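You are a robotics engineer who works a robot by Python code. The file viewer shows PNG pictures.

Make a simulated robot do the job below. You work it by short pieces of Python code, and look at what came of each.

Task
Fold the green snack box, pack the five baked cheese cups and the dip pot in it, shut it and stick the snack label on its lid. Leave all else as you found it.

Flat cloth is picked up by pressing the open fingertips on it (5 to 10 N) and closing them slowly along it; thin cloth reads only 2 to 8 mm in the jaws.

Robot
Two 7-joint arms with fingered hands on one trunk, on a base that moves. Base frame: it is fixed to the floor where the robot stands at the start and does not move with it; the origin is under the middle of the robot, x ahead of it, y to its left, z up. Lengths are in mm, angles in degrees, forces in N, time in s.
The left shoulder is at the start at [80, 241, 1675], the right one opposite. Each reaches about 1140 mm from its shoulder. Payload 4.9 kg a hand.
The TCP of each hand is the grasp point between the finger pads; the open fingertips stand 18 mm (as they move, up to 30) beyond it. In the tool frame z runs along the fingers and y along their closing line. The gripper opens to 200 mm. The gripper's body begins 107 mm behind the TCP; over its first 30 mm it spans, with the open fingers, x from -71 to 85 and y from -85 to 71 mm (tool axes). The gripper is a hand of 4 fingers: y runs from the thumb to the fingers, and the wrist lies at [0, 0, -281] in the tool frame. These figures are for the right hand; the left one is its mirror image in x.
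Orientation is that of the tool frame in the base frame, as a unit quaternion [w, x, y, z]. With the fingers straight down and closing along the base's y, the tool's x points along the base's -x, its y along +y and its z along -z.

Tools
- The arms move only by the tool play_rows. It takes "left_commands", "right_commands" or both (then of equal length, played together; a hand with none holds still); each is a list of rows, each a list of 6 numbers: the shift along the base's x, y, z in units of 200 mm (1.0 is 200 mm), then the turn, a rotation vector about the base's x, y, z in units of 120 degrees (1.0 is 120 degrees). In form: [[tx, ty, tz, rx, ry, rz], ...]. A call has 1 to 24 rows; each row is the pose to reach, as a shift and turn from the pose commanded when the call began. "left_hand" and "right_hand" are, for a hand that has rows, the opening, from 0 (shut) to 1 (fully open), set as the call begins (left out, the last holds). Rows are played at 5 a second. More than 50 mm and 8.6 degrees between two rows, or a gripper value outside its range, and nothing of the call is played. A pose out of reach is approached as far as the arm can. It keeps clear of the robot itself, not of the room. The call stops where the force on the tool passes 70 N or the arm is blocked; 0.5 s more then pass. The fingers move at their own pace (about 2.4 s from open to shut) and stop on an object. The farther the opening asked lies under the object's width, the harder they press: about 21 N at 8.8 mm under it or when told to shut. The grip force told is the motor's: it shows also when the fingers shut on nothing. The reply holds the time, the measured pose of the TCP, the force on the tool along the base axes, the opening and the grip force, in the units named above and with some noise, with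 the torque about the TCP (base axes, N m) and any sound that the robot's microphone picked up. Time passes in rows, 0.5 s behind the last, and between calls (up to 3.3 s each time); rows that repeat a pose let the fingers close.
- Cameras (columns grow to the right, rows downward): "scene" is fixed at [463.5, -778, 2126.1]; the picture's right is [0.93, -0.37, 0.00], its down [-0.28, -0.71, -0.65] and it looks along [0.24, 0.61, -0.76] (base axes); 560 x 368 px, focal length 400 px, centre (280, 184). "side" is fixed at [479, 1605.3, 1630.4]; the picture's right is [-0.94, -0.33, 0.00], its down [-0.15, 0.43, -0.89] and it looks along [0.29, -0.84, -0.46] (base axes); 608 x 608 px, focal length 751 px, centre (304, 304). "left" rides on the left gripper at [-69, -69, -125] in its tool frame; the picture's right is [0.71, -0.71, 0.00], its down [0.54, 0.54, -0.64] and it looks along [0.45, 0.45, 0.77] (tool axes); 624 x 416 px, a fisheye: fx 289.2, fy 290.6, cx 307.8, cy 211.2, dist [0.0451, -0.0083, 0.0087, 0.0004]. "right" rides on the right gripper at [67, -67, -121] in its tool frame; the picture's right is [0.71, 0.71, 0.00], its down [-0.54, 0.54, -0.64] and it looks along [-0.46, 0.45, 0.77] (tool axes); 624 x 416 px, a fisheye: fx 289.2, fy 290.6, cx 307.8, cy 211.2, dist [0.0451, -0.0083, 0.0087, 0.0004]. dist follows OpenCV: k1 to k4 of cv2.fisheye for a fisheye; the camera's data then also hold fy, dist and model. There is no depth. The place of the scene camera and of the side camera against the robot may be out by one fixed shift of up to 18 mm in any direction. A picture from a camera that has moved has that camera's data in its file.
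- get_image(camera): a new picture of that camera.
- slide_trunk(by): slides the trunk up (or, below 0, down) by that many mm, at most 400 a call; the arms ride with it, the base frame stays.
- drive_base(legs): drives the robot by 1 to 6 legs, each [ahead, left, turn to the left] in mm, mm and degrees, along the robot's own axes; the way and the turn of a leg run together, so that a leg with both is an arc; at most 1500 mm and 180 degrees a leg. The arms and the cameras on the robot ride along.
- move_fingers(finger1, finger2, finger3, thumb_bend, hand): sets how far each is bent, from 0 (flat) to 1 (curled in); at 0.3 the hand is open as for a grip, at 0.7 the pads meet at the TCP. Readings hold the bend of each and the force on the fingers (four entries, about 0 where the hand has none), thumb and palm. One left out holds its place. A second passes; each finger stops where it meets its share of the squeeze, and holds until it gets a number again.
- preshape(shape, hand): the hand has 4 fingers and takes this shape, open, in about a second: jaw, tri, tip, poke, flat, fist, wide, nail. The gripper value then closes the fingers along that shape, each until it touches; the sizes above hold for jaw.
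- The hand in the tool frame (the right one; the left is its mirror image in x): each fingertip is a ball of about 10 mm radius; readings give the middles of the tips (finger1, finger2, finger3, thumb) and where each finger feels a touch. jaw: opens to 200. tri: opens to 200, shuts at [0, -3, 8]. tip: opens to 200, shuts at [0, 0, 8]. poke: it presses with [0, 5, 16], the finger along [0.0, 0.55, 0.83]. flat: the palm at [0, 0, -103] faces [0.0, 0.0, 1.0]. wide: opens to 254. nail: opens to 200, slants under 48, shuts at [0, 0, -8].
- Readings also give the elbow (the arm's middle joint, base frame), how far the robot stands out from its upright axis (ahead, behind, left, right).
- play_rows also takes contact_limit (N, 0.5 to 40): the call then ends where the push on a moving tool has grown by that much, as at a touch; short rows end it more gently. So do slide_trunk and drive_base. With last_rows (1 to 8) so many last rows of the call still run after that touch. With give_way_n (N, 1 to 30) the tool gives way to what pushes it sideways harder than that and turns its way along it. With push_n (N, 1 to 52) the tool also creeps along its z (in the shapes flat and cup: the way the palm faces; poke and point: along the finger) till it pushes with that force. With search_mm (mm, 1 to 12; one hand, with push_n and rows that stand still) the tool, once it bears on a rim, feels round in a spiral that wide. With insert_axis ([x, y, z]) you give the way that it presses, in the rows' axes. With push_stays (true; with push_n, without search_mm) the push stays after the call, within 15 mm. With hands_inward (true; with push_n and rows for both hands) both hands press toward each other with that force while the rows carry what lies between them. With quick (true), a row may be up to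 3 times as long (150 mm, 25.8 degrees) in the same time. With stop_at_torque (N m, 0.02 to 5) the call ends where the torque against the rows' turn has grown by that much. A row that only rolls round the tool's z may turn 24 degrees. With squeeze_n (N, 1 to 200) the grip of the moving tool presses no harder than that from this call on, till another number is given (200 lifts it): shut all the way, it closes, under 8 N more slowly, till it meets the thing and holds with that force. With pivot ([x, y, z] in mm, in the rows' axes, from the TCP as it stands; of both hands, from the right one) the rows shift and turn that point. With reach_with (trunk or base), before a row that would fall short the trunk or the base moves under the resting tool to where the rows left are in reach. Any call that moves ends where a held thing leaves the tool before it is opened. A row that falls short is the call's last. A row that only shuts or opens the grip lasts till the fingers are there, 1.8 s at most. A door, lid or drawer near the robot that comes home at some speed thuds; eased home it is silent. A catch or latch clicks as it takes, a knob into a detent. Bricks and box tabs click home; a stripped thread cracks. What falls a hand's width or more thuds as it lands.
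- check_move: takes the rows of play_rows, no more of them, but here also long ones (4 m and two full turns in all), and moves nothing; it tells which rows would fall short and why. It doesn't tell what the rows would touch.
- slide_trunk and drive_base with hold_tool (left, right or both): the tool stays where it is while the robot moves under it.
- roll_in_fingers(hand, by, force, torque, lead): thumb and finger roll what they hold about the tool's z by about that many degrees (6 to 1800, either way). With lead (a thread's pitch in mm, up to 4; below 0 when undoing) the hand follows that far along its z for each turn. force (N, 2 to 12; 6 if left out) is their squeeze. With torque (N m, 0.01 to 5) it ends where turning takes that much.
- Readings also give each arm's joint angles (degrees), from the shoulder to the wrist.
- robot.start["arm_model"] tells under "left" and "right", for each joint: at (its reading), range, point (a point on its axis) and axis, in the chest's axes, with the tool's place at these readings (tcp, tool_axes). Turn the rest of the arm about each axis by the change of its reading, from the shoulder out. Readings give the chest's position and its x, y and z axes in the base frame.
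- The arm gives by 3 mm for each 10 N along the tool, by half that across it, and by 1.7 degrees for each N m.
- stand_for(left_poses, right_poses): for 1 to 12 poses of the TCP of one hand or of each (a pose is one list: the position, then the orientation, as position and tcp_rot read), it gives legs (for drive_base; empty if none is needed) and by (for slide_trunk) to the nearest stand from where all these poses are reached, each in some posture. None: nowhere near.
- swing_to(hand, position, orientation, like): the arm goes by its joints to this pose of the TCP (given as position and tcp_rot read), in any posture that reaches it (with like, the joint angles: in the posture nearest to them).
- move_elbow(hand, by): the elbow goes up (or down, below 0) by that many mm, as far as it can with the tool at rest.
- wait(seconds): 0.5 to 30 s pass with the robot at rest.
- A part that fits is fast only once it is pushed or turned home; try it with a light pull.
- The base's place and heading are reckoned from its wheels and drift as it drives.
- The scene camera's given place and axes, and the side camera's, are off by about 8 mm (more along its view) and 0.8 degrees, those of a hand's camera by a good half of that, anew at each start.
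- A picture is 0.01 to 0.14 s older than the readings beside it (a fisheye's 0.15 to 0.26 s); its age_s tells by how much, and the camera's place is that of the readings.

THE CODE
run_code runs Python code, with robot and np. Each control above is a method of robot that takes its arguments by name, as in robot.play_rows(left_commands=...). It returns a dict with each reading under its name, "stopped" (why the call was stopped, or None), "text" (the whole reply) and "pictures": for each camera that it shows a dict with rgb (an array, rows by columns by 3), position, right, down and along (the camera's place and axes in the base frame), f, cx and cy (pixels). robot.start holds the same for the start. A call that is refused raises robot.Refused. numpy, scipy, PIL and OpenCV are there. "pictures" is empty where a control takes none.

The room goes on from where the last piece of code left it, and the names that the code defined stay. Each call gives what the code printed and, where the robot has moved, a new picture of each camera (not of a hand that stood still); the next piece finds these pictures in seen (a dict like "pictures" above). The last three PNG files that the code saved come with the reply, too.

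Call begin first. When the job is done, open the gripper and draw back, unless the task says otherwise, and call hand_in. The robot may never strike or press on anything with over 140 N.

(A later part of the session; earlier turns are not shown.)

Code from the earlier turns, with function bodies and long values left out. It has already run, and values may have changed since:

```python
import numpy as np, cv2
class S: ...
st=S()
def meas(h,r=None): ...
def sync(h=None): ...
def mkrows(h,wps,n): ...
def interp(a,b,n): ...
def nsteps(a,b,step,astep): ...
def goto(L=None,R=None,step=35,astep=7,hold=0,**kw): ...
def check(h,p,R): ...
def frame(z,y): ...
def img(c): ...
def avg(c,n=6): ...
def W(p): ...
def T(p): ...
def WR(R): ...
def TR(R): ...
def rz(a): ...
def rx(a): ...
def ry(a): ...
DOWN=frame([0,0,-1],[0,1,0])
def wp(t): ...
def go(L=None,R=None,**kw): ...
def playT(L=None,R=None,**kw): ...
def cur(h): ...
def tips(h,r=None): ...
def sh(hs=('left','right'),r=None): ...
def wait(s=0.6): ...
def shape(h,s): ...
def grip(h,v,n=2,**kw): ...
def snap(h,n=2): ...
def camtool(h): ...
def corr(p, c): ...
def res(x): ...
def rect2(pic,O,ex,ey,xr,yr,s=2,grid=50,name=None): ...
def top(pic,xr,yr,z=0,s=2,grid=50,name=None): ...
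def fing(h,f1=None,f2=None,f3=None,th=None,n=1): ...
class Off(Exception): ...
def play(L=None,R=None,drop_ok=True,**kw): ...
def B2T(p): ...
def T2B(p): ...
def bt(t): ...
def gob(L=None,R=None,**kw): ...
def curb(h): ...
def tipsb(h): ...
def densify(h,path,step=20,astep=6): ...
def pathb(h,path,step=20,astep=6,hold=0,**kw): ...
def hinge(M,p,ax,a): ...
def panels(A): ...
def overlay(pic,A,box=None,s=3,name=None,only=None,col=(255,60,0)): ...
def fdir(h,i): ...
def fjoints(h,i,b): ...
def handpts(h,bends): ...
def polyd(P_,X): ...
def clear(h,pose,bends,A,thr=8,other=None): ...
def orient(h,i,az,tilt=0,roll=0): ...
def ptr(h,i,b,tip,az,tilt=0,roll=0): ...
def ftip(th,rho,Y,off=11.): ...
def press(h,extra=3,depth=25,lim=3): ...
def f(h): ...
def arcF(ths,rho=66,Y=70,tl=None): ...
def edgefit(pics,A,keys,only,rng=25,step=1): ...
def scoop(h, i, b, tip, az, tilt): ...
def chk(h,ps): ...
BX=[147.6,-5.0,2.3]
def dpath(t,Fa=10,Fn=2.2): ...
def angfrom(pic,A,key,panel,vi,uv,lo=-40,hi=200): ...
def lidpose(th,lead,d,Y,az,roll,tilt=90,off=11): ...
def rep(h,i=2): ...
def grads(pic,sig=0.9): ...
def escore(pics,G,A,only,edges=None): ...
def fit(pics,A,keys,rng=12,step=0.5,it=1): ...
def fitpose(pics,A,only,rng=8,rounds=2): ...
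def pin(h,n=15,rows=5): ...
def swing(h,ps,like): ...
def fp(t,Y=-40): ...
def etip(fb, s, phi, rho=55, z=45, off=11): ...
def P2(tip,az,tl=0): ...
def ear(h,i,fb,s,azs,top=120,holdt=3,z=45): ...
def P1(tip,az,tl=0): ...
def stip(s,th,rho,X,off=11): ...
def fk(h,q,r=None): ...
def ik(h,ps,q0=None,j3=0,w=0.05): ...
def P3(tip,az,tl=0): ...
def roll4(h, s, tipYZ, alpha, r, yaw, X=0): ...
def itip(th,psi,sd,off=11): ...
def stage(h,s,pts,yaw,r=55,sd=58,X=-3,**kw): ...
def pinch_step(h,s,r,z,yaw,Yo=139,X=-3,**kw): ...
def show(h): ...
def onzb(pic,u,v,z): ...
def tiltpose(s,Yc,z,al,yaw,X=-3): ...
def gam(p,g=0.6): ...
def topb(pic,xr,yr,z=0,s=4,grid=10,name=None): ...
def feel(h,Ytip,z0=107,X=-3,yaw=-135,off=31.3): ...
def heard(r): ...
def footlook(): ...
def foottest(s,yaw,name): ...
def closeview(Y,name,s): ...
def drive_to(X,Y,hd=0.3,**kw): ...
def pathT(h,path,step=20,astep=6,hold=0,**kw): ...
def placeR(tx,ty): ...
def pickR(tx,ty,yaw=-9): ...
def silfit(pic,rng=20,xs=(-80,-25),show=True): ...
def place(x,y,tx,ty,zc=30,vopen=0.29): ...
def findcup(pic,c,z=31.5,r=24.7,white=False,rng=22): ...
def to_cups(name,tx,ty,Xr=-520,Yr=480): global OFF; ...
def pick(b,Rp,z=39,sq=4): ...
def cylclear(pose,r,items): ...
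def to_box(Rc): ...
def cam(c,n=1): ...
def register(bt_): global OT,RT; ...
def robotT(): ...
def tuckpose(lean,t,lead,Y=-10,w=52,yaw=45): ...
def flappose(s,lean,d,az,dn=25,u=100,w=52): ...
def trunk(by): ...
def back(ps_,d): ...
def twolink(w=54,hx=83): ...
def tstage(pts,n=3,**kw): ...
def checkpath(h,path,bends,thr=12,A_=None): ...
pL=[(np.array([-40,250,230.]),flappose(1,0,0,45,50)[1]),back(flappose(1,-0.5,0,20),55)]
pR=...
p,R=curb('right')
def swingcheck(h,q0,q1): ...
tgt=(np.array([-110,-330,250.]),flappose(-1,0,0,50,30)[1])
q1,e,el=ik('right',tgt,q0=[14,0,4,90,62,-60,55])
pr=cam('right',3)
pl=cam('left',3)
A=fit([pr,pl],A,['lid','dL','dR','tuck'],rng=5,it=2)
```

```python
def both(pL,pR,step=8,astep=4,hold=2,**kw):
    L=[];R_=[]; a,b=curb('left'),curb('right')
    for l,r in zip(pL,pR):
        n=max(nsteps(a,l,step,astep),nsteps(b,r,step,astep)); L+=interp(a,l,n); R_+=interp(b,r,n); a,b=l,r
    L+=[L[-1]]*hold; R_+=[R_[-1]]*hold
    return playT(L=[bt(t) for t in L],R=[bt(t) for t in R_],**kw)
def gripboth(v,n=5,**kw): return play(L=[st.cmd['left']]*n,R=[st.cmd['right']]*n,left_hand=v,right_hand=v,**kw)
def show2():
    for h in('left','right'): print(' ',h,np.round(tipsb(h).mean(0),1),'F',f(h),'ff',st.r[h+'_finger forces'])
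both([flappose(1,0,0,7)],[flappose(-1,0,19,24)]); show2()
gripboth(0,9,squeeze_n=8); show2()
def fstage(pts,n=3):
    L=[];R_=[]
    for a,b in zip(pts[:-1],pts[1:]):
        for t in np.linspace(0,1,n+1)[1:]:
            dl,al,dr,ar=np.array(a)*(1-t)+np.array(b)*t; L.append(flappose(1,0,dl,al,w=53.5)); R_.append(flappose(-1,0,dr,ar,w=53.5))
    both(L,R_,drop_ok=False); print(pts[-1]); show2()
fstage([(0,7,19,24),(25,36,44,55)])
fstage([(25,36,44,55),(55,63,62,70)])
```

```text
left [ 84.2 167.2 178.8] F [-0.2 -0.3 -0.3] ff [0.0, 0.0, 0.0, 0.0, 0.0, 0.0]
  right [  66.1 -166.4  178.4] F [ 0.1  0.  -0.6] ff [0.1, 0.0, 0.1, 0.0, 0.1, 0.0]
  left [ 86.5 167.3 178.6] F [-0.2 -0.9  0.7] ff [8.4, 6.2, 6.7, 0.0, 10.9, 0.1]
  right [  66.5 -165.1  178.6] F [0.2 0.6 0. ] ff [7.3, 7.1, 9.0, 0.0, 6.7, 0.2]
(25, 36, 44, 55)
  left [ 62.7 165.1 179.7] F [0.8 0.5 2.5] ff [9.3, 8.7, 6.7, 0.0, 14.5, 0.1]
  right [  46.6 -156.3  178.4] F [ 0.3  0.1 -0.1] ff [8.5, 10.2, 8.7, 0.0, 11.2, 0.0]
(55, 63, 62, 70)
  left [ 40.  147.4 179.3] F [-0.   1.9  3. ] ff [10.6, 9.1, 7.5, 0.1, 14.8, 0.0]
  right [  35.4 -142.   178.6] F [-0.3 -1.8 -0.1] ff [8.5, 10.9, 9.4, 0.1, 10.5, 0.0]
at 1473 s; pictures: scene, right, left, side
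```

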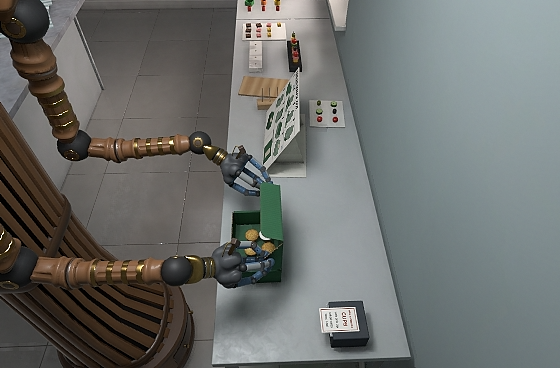

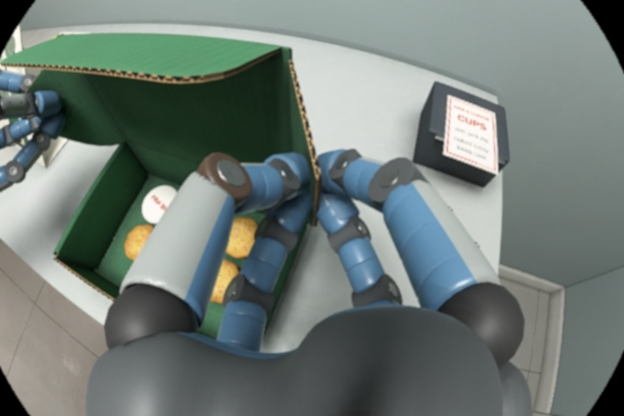

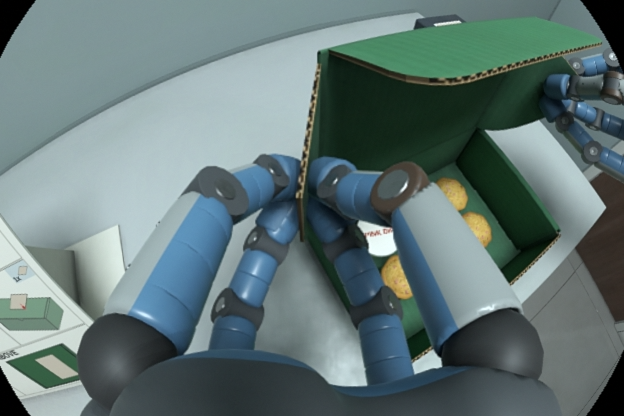

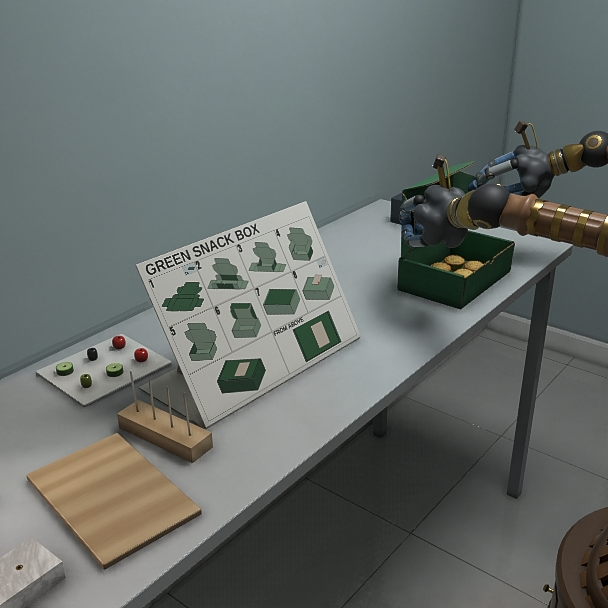

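```python
fstage([(55,63,62,70),(90,90,90,90)])
fstage([(90,90,90,90),(68,68,68,68)])
gripboth(0.28,5,squeeze_n=200); show2()
both([back(curb('left'),55)],[back(curb('right'),55)],step=12); wait(1)
pr=cam('right',3); pl=cam('left',3); ps=cam('side',3); pc=cam('scene',3)
fitpose([pr,ps,pc,pl],A,['base','F','sR','sL'],4,2)
A=fit([pr,pl],dict(A,dL=66,dR=66),['lid','dL','dR','tuck'],rng=9,it=2)
overlay(pr,A,None,2,'b.png',only=['tuck','lid','base','sR','F','dR','dL']); overlay(pl,A,None,2,'a.png',only=['tuck','lid','base','sL','F','dL','dR'])
```

```text
(90, 90, 90, 90)
  left [ 28.7 116.3 179.2] F [-1.   2.   3.8] ff [11.8, 7.6, 8.6, 0.0, 12.4, 0.0]
  right [  30.7 -118.7  177.4] F [-0.2 -1.5 -0.2] ff [9.0, 10.2, 10.2, 0.0, 9.9, 0.0]
(68, 68, 68, 68)
  left [ 33.3 136.1 179.2] F [-1.   0.5  3.1] ff [11.6, 7.2, 8.6, 0.0, 13.2, 0.1]
  right [  33.8 -136.9  178.4] F [ 0.3 -0.2 -0. ] ff [9.0, 10.2, 9.4, 0.0, 10.8, 0.0]
  left [ 37.1 136.4 179.9] F [-0.   0.3  0.5] ff [0.0, 0.0, 0.0, 0.1, 0.0, 0.1]
  right [  34.5 -136.4  178.9] F [ 0.1 -0.2 -0.1] ff [0.0, 0.0, 0.0, 0.1, 0.1, 0.0]
BX [133.8 -57.5   0.5]
{'lid': 1.5, 'dL': 57.0, 'dR': 55.5, 'tuck': 69.0}
at 1483 s; pictures: scene, right, left, side, b.png, a.png
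```

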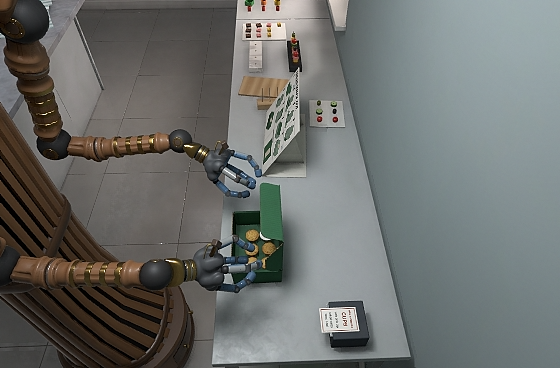

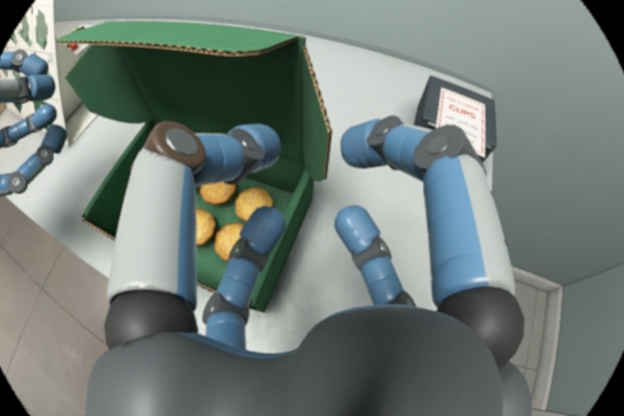

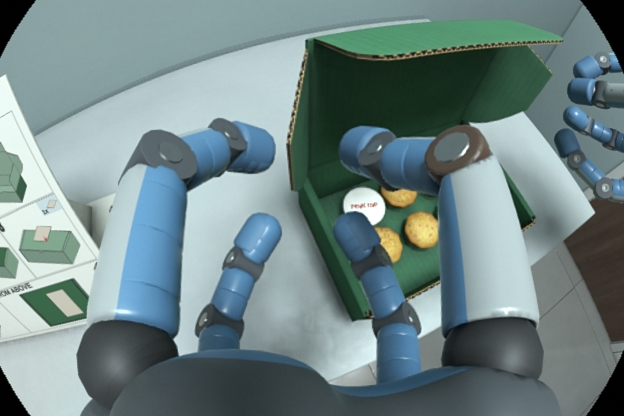

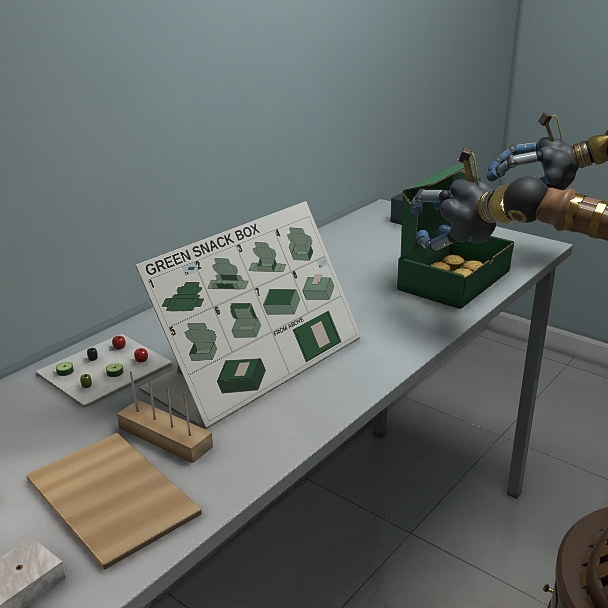

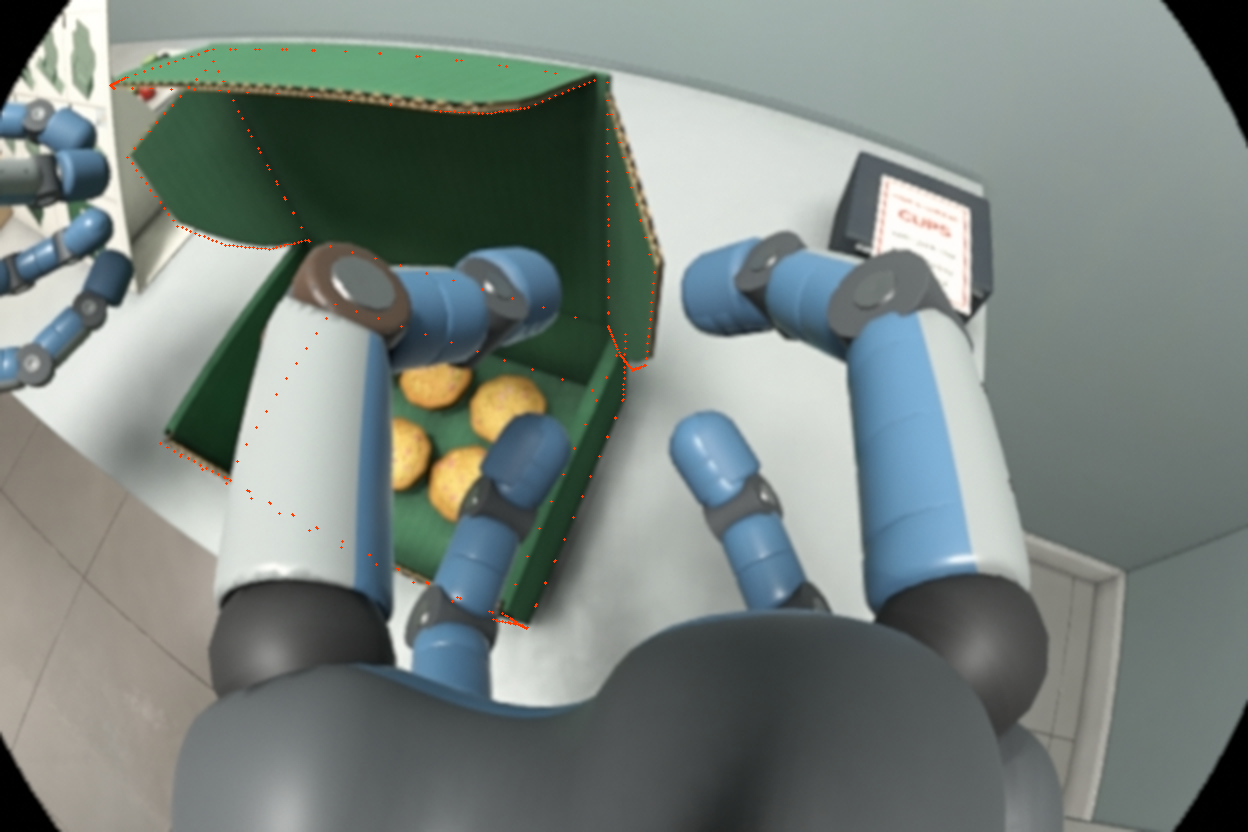

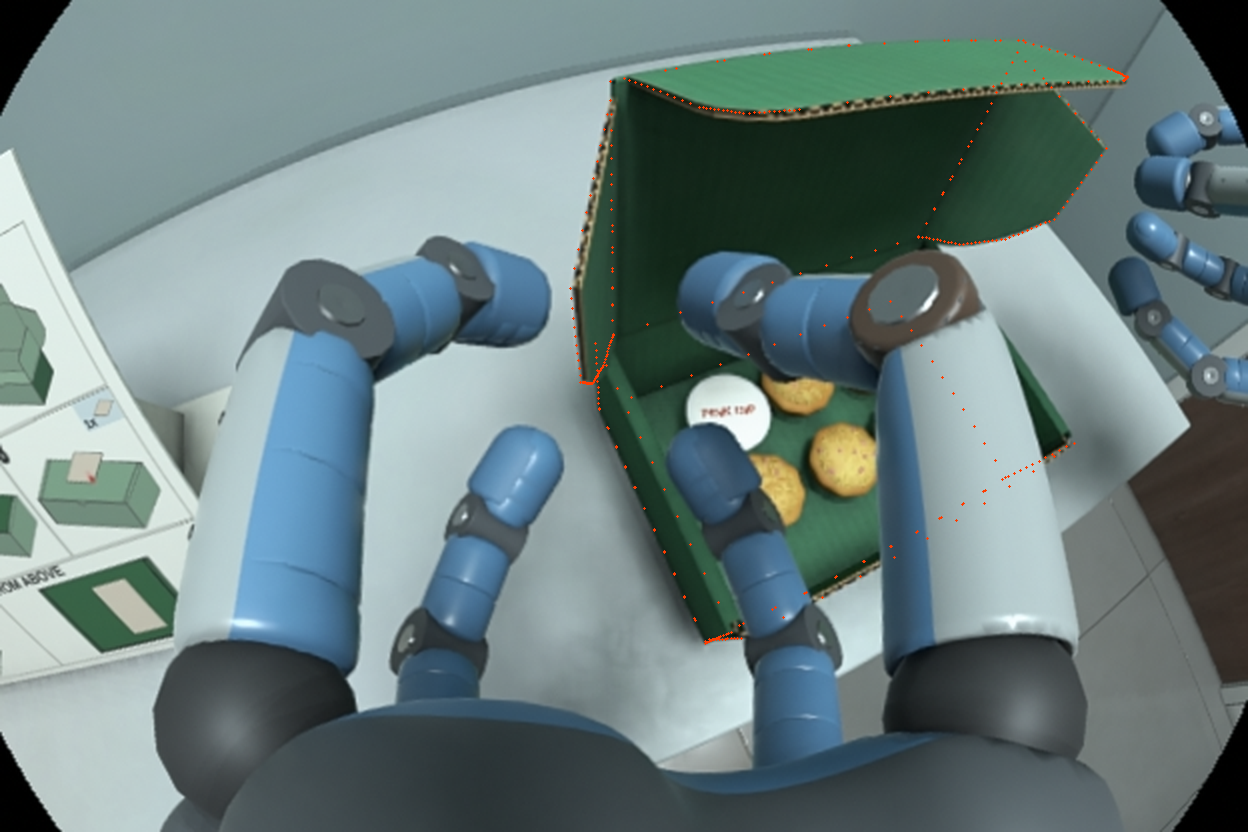

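```python
def cradle(s,lean,d,w,az,dn=0,push=0,r=30,u=102,hx=84):
    L=ry(-lean); b=np.radians(d)
    e=np.array([-np.sin(b),s*np.cos(b),0]); n=np.array([np.cos(b),s*np.sin(b),0])
    P=np.array([hx,0,78.8])+L.apply(np.array([0,s*115,u])+w*e+(12.25-push)*n)
    R=L*rz(s*az)*rx(-s*(90-dn))*rz(-45 if s>0 else -135)*DOWN
    return P-(L*rz(s*az)).apply([-r*.7071,0,0])-R.apply([0,0,8]),R
CS=[(0,52,39,20,4,0),(0,75,35,20,4,2),(0,91,32,20,4,3),(15,91,31,12,4,3),(30,91,29,2,4,3),(45,91,27,-9,4,3),(58,91,25.5,-18,4,3)]
for h,s in (('left',1),('right',-1)):
  q=list(st.r[h+'_joint angles']); print(q)
  for c in CS:
    ps_=cradle(s,*c); r_=ik(h,ps_,q0=q); q=list(r_[0])
    print(h,c,np.round(ps_[0]),r_[0],round(r_[1],1),clear(h,ps_,[.62]*4,dict(A,B=88.5,lid=c[0]+1.5,dL=c[1],dR=c[1]),8))
```

```text
[3.2, -17.3, -0.4, 111.5, 36.7, -37.1, 93.8]
left (0, 52, 39, 20, 4, 0) [ 78. 163. 181.] [ 16.1  22.4   5.9  48.   84.1 -87.8  25.5] 0.0 f3.1-dL:-2 f4.2-dL:-3
left (0, 75, 35, 20, 4, 2) [ 70. 149. 181.] [ 14.9  20.2   5.5  51.4  84.8 -86.7  26.7] 0.0 f3.2-dL:0 f4.2-dL:-2
left (0, 91, 32, 20, 4, 3) [ 69. 138. 181.] [ 14.   19.5   5.3  52.4  85.2 -85.7  27.1] 0.0 f3.2-dL:-1 f4.2-dL:-3
left (15, 91, 31, 12, 4, 3) [ 46. 136. 175.] [ 14.8  24.2   6.   41.6  84.5 -94.1   6. ] 0.0 f1.2-lid:8 f1.2-dL:8 f3.2-dL:-1 f4.2-dL:-4
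left (30, 91, 29, 2, 4, 3) [ 26. 132. 164.] [  15.1   30.5    6.2   30.6   77.6 -100.4  -15.1] 0.0 f1.2-lid:5 f2.2-lid:6 f1.2-dL:5 f2.2-dL:6 f3.2-dL:-1 f4.2-dL:-4
left (45, 91, 27, -9, 4, 3) [  8. 128. 148.] [  14.2   31.7    5.7   31.3   69.2 -102.7  -30.6] 0.0 f1.2-lid:3 f2.2-lid:4 f1.2-dL:3 f2.2-dL:4 f3.2-dL:-1 f4.2-dL:-4
left (58, 91, 25.5, -18, 4, 3) [ -5. 125. 131.] [  12.7   27.5    4.9   41.8   63.4 -102.3  -39.2] 0.0 f1.2-lid:3 f2.2-lid:4 f3.2-sL:5 f1.2-dL:4 f2.2-dL:4 f3.2-dL:-1 f4.2-dL:-3
[8.9, -16.4, -5.5, 110.4, 39.2, -38.7, 89.1]
right (0, 52, 39, 20, 4, 0) [  78. -163.  181.] [ 14.3  26.2   6.   41.8  83.4 -88.7  23. ] 0.0 f3.1-dR:-2 f4.2-dR:-3
right (0, 75, 35, 20, 4, 2) [  70. -149.  181.] [ 13.1  23.6   5.6  45.9  84.2 -87.7  24.7] 0.0 f3.2-dR:0 f4.2-dR:-2
right (0, 91, 32, 20, 4, 3) [  69. -138.  181.] [ 12.2  22.8   5.4  47.2  84.7 -86.8  25.2] 0.0 f3.2-dR:-1 f4.2-dR:-3
right (15, 91, 31, 12, 4, 3) [  46. -136.  175.] [ 13.1  28.7   6.2  34.1  83.2 -95.    2.9] 0.0 f1.2-lid:8 f1.2-dR:8 f3.2-dR:-1 f4.2-dR:-4
right (30, 91, 29, 2, 4, 3) [  26. -132.  164.] [ 14.4  40.6   6.5  11.   74.  -99.2 -24.5] 0.6 f1.2-lid:5 f2.2-lid:6 f1.2-dR:5 f2.2-dR:6 f3.2-dR:-1 f4.2-dR:-4
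right (45, 91, 27, -9, 4, 3) [   8. -128.  148.] [ 13.4  42.5   5.8  10.1  65.5 -99.8 -40.6] 0.0 f1.2-lid:3 f2.2-lid:4 f1.2-dR:3 f2.2-dR:4 f3.2-dR:-1 f4.2-dR:-4
right (58, 91, 25.5, -18, 4, 3) [  -5. -125.  131.] [  11.    31.9    4.9   34.1   62.  -101.9  -42.6] 0.0 f1.2-lid:3 f2.2-lid:4 f3.2-sR:5 f1.2-dR:4 f2.2-dR:4 f3.2-dR:-1 f4.2-dR:-3
at 1483 s; pictures: none, as the robot has not moved
```

```python
def cradle(s,lean,d,w,az,dn=12,push=0,r=30,u=120,hx=84):
    L=ry(-lean); b=np.radians(d)
    e=np.array([-np.sin(b),s*np.cos(b),0]); n=np.array([np.cos(b),s*np.sin(b),0])
    P=np.array([hx,0,78.8])+L.apply(np.array([0,s*115,u])+w*e+(12.25-push)*n)
    R=L*rz(s*az)*rx(-s*(90-dn))*rz(-45 if s>0 else -135)*DOWN
    return P-R.apply([0,-r,8]),R     # thumb is the upper front tip
CS=[(0,50,39,8,14,0),(0,75,35,8,14,2),(0,91,32,8,14,4),(15,91,31,6,14,4),(30,91,29.5,2,14,4),(45,91,28,-3,14,4),(58,91,26.5,-8,14,4)]
b0=list(BX)
for dx in (70,):
  BX[0]=b0[0]-dx
  for h,s in (('left',1),('right',-1)):
    q=list(st.r[h+'_joint angles'])
    for c in CS:
      ps_=cradle(s,*c); r_=ik(h,ps_,q0=q); q=list(r_[0]); BX[0]=b0[0]
      print(h,c,np.round(ps_[0]),r_[0],round(r_[1],1),clear(h,ps_,[.62]*4,dict(A,B=88.5,lid=c[0]+1.5,dL=c[1],dR=c[1]),8)); BX[0]=b0[0]-dx
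BX[:]=b0; print(robotT())
```

```text
left (0, 50, 39, 8, 14, 0) [ 81. 165. 180.] [ 17.   18.3   5.2  61.1  72.1 -98.9  31.7] 0.0 f3.2-dL:8 f4.2-dL:-1
left (0, 75, 35, 8, 14, 2) [ 72. 150. 180.] [ 15.8  16.2   4.9  64.1  72.8 -97.9  32.9] 0.0 f4.2-dL:-1
left (0, 91, 32, 8, 14, 4) [ 71. 138. 180.] [ 14.9  15.5   4.7  65.1  73.2 -96.9  33.5] 0.0 f1.2-lid:5 f1.2-dL:5 f3.2-dL:7 f4.2-dL:-3
left (15, 91, 31, 6, 14, 4) [ 47. 138. 174.] [ 15.7  11.7   4.7  67.9  75.5 -96.5  17.7] 0.0 f1.2-lid:5 f1.2-dL:5 f3.2-dL:7 f4.2-dL:-3
left (30, 91, 29.5, 2, 14, 4) [ 26. 136. 162.] [ 16.1   9.9   4.7  68.1  76.  -97.4   0.5] 0.0 f1.2-lid:4 f1.2-dL:4 f3.2-dL:7 f4.2-dL:-3
left (45, 91, 28, -3, 14, 4) [  8. 135. 146.] [ 16.3   8.5   4.6  68.1  74.9 -97.8 -16.7] 0.0 f1.2-lid:4 f1.2-dL:4 f3.2-dL:7 f4.2-dL:-3
left (58, 91, 26.5, -8, 14, 4) [ -4. 133. 129.] [ 16.3   7.1   4.5  68.8  72.9 -97.  -31.3] 0.0 f1.2-lid:4 f1.2-dL:4 f3.2-dL:7 f4.2-dL:-3
right (0, 50, 39, 8, 14, 0) [  81. -165.  180.] [ 15.1  21.3   5.1  56.5  71.5 -99.4  29.9] 0.0 f3.2-dR:8 f4.2-dR:-1
right (0, 75, 35, 8, 14, 2) [  72. -150.  180.] [ 13.9  19.    4.8  59.9  72.3 -98.5  31.3] 0.0 f4.2-dR:-1
right (0, 91, 32, 8, 14, 4) [  71. -138.  180.] [ 13.   18.3   4.6  61.   72.7 -97.6  31.9] 0.0 f1.2-lid:5 f1.2-dR:5 f3.2-dR:7 f4.2-dR:-3
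right (15, 91, 31, 6, 14, 4) [  47. -138.  174.] [ 13.8  14.4   4.5  64.2  75.1 -97.3  16.4] 0.0 f1.2-lid:5 f1.2-dR:5 f3.2-dR:7 f4.2-dR:-3
right (30, 91, 29.5, 2, 14, 4) [  26. -136.  162.] [ 14.3  12.6   4.5  64.4  75.5 -98.3  -0.7] 0.0 f1.2-lid:4 f1.2-dR:4 f3.2-dR:7 f4.2-dR:-3
right (45, 91, 28, -3, 14, 4) [   8. -135.  146.] [ 14.5  11.2   4.4  64.5  74.4 -98.7 -17.9] 0.0 f1.2-lid:4 f1.2-dR:4 f3.2-dR:7 f4.2-dR:-3
right (58, 91, 26.5, -8, 14, 4) [  -4. -133.  129.] [ 14.5   9.7   4.3  65.4  72.4 -97.9 -32.5] 0.0 f1.2-lid:4 f1.2-dR:4 f3.2-dR:7 f4.2-dR:-3
[-521.8  -57.2   -1.1]
at 1483 s; pictures: none, as the robot has not moved
```

```python
CS=[(0,50,39,12,14,0),(0,75,35,12,14,2),(0,91,32,12,14,4),(15,91,31,10,14,4),(30,91,29.5,6,14,4),(45,91,28,1,14,4),(58,91,26.5,-4,14,4)]
pL=[(np.array([-40,215,205.]),flappose(1,0,0,50,20)[1]),back(cradle(1,0,50,39,22,14,0),45)]
pR=[(np.array([-40,-215,205.]),flappose(-1,0,0,50,20)[1]),back(cradle(-1,0,50,39,22,14,0),45)]
checkpath('left',pL,[.59]*4,8); checkpath('right',pR,[.59]*4,8)
both(pL,pR,step=18,astep=6,hold=1)
gripboth(0.2,2)
st.r=robot.drive_base(legs=[[80,0,0]],hold_tool='both'); print(st.r['stopped']); wait(0.5); sync()
st.r=robot.slide_trunk(by=25,hold_tool='both'); print(st.r['stopped']); wait(0.5); sync()
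print(robotT(),st.r['left_joint angles'],st.r['right_joint angles'])
pr=cam('right',3); pl=cam('left',3)
fitpose([pr,pl],A,['base','F','sR','sL','lid','dL','dR','tuck'],4,2)
A=fit([pr,pl],A,['lid','dL','dR','tuck'],rng=5,it=1)
overlay(pr,A,None,2,'b.png',only=['tuck','lid','base','sR','F','dR','dL']); overlay(pl,A,None,2,'a.png',only=['tuck','lid','base','sL','F','dL','dR'])
```

```text
None
None
[-445.   -61.4   -1.1] [7.1, 7.1, 23.8, 75.4, 72.2, -94.2, 35.5] [13.2, 9.4, 14.1, 71.8, 73.1, -94.0, 34.5]
BX [135.  -56.5   1.2]
{'lid': 1.5, 'dL': 58.5, 'dR': 58.5, 'tuck': 71.5}
at 1492 s; pictures: scene, right, left, side, b.png, a.png
```

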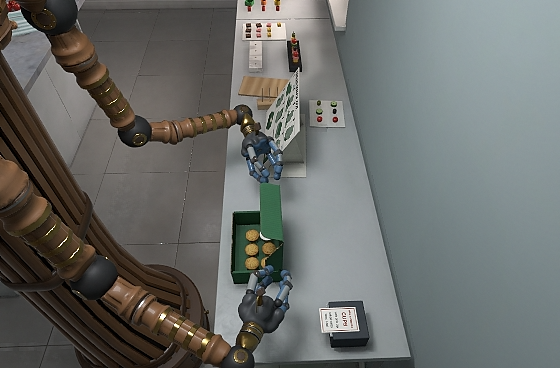

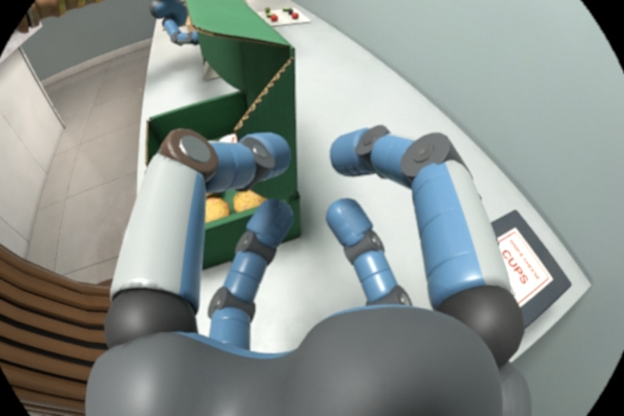

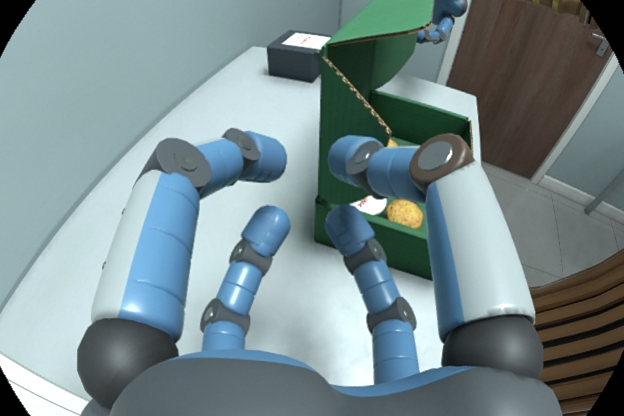

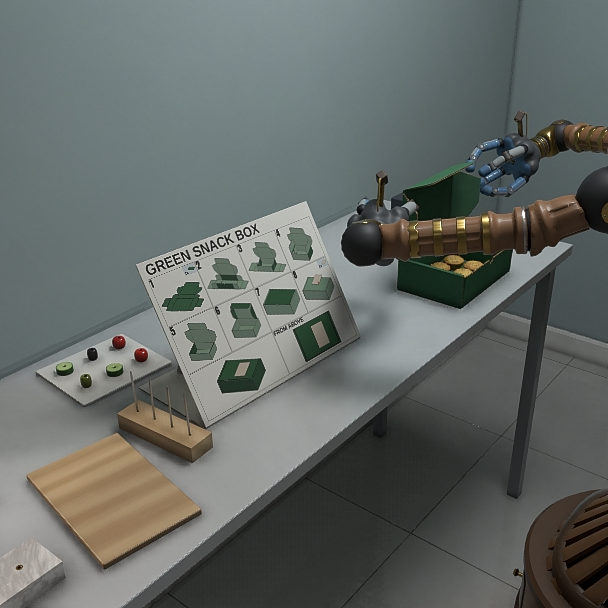

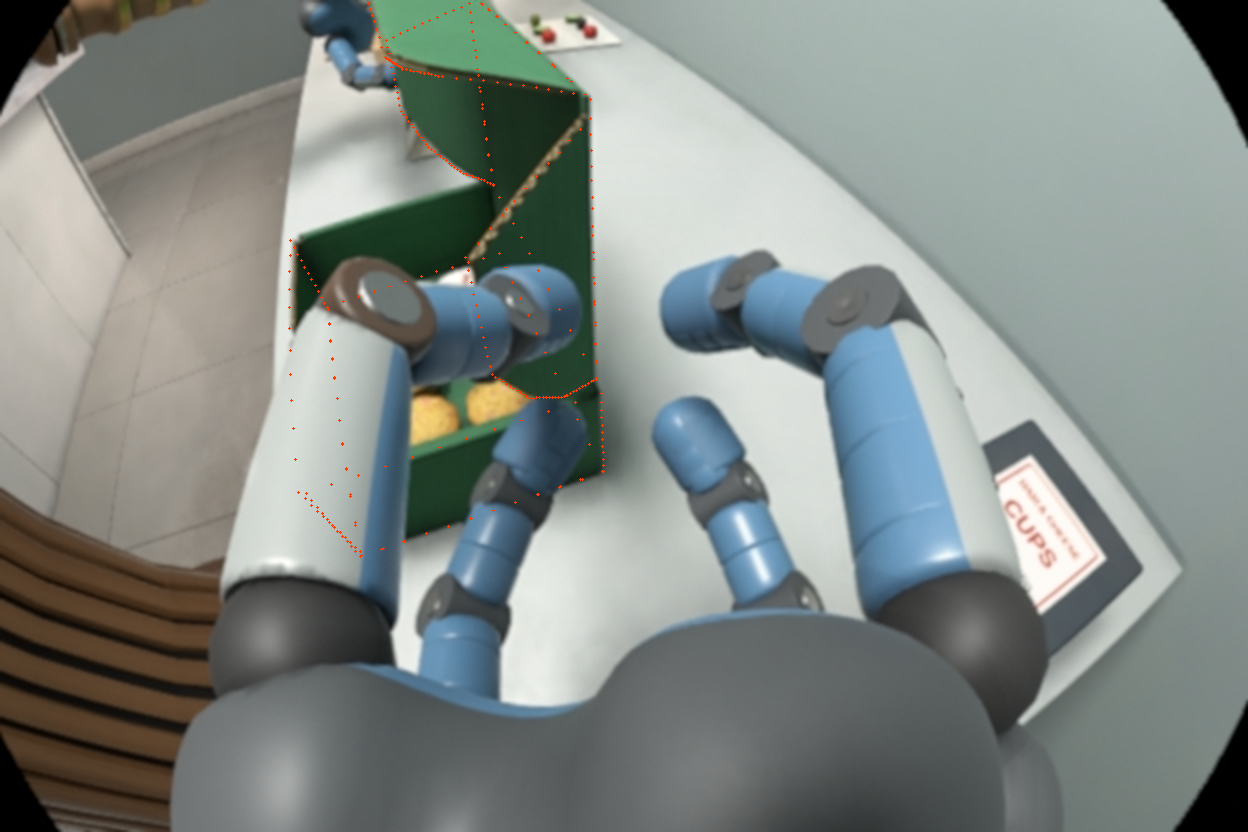

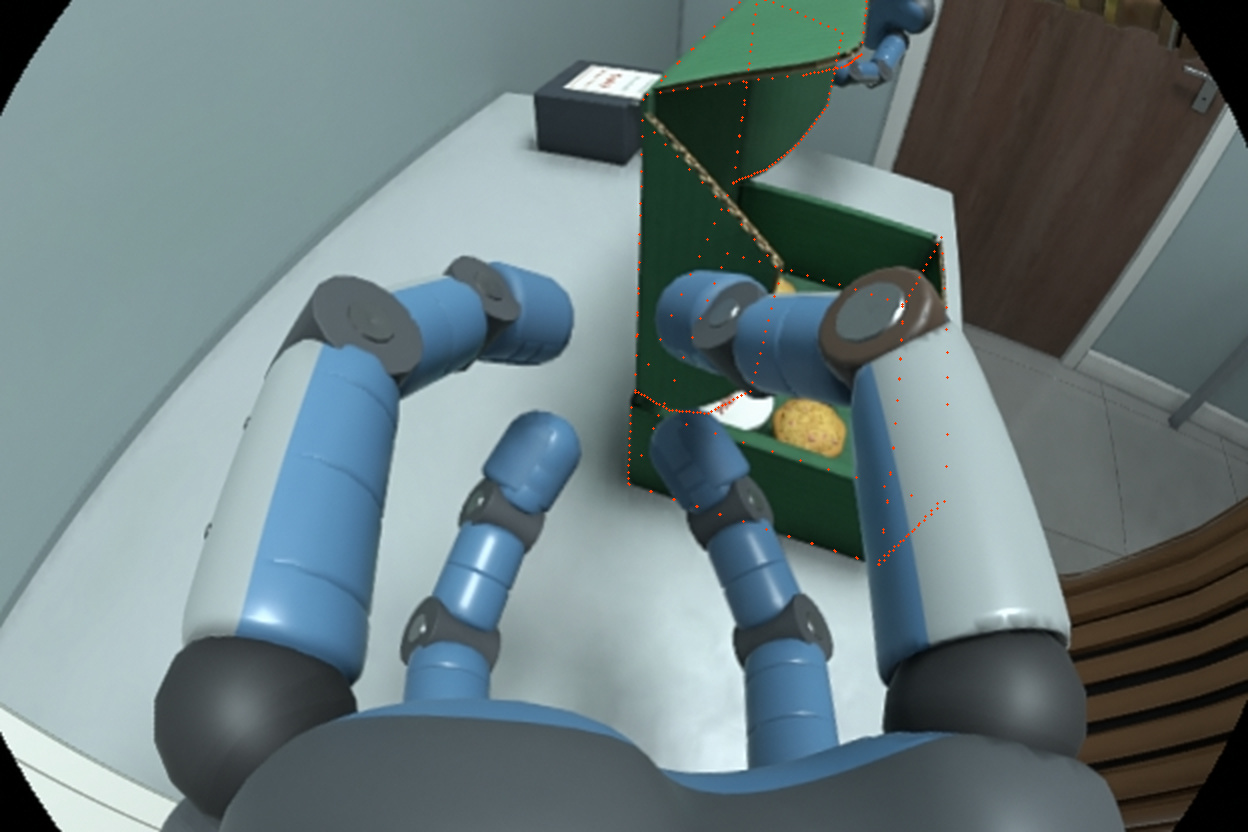

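```python
def cstage(pts,n=3,**kw):
    L=[];R_=[]
    for a,b in zip(pts[:-1],pts[1:]):
        for t in np.linspace(0,1,n+1)[1:]:
            c=np.array(a)*(1-t)+np.array(b)*t; L.append(cradle(1,*c)); R_.append(cradle(-1,*c))
    both(L,R_,step=6,astep=3,**kw); print(pts[-1])
    for h in('left','right'): print(' ',h,np.round(tipsb(h)[3],1),'F',f(h),'ff',st.r[h+'_finger forces'])
both([cradle(1,*CS[0])],[cradle(-1,*CS[0])],step=10,hold=1)
cstage(CS[0:3])
def look2(A0,keys,rng=6):
    global pr,pl
    pr=cam('right',3); pl=cam('left',3)
    A1=fit([pr,pl],A0,keys,rng=rng,it=2)
    overlay(gam(pr,.7),A1,(40,0,480,300),2.5,'b.png',only=['tuck','lid','base','sR','F','dR','dL']); overlay(gam(pl,.7),A1,(144,0,584,300),2.5,'a.png',only=['tuck','lid','base','sL','F','dL','dR']); return A1
A=look2(dict(A,dL=90,dR=90),['lid','dL','dR'],8)
```

```text
(0, 91, 32, 12, 14, 4)
  left [ 51.7 124.6 200. ] F [-0.3  3.4  0. ] ff [0.0, 0.0, 0.0, 0.0, 3.4, 0.1]
  right [  51.2 -124.7  199.5] F [ 0.5 -4.1 -0.1] ff [0.0, 0.0, 0.0, 0.1, 3.9, 0.1]
{'lid': 2.5, 'dL': 92.5, 'dR': 102.5}
at 1498 s; pictures: scene, right, left, side, b.png, a.png
```

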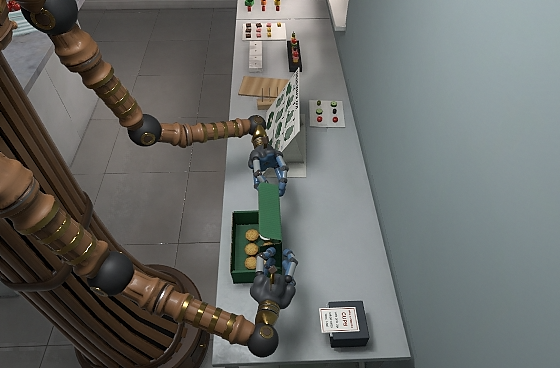

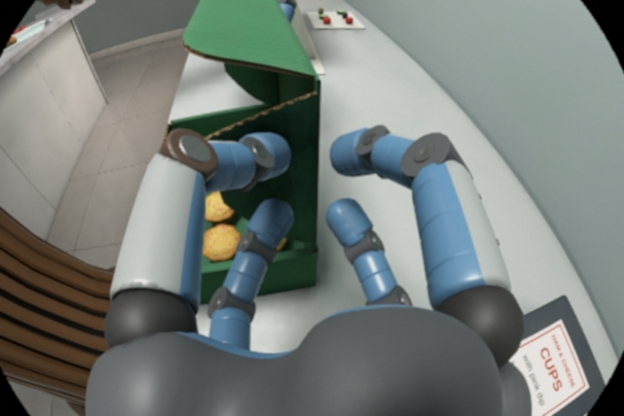

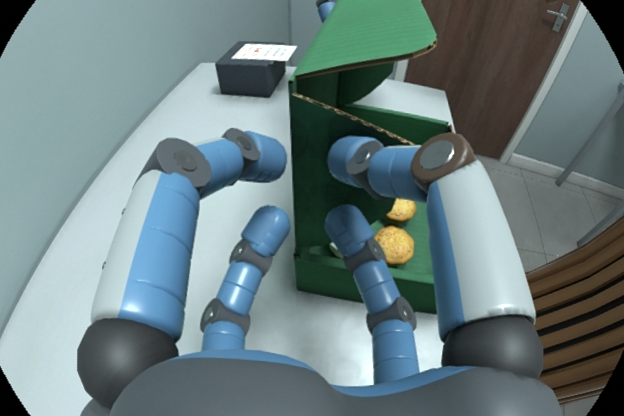

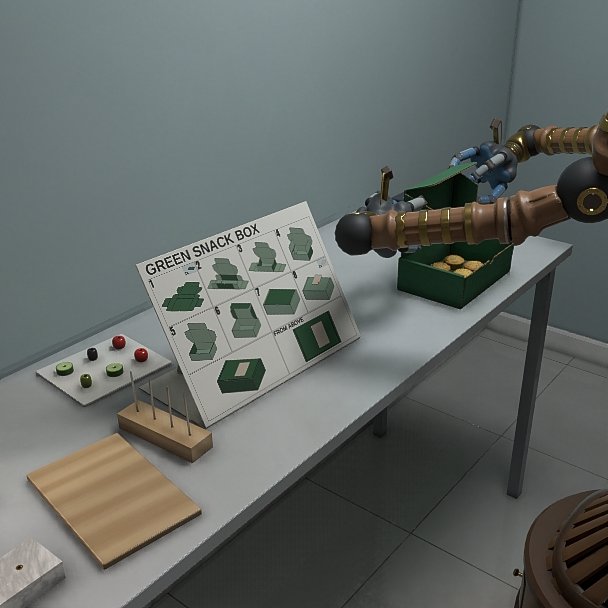

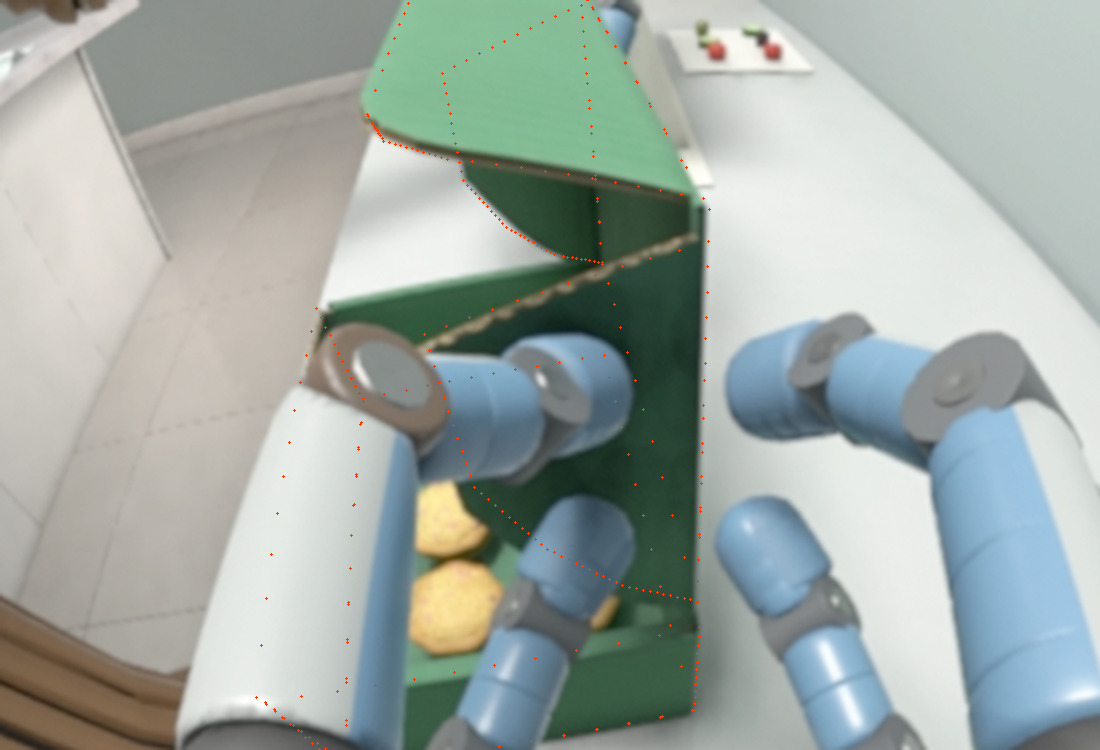

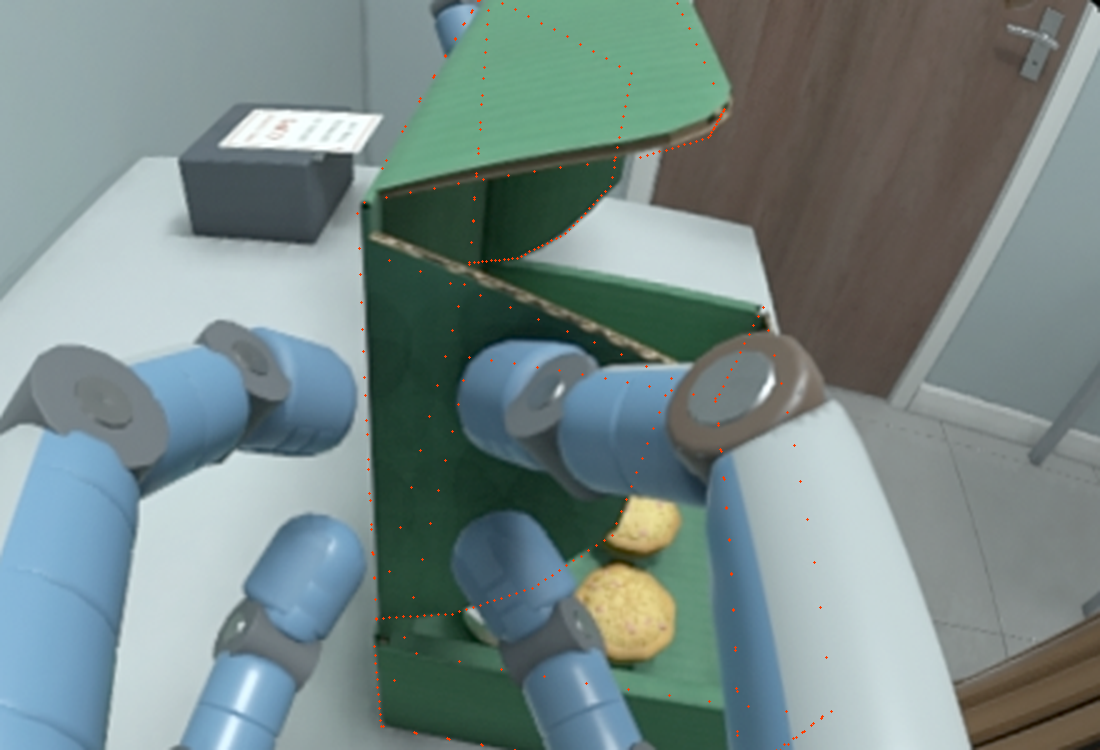

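```python
cstage(CS[2:4]); cstage(CS[3:5])
pr=cam('right',3); pl=cam('left',3); ps=cam('side',3); pc=cam('scene',3)
fitpose([pr,pl,ps,pc],A,['base','F','sR','sL'],6,2)
A=look2(dict(A,lid=29,dL=95,dR=97),['lid','dL','dR'],6)
```

```text
(15, 91, 31, 10, 14, 4)
  left [ 21.3 122.  187.5] F [0.2 1.7 0.4] ff [0.1, 0.0, 0.0, 0.0, 1.5, 0.1]
  right [  22.1 -122.8  186.4] F [-0.1 -1.8  0.4] ff [0.0, 0.0, 0.0, 0.1, 1.7, 0.0]
(30, 91, 29.5, 6, 14, 4)
  left [ -4.7 124.9 169.5] F [0.1 1.  0.2] ff [1.4, 0.0, 0.0, 0.0, 0.1, 0.1]
  right [  -2.2 -123.7  168. ] F [ 0.  -0.5  0.4] ff [0.0, 0.1, 0.0, 0.0, 0.8, 0.1]
BX [131.6 -56.5   0.4]
{'lid': 18.0, 'dL': 86.0, 'dR': 102.5}
at 1502 s; pictures: scene, right, left, side, b.png, a.png
```

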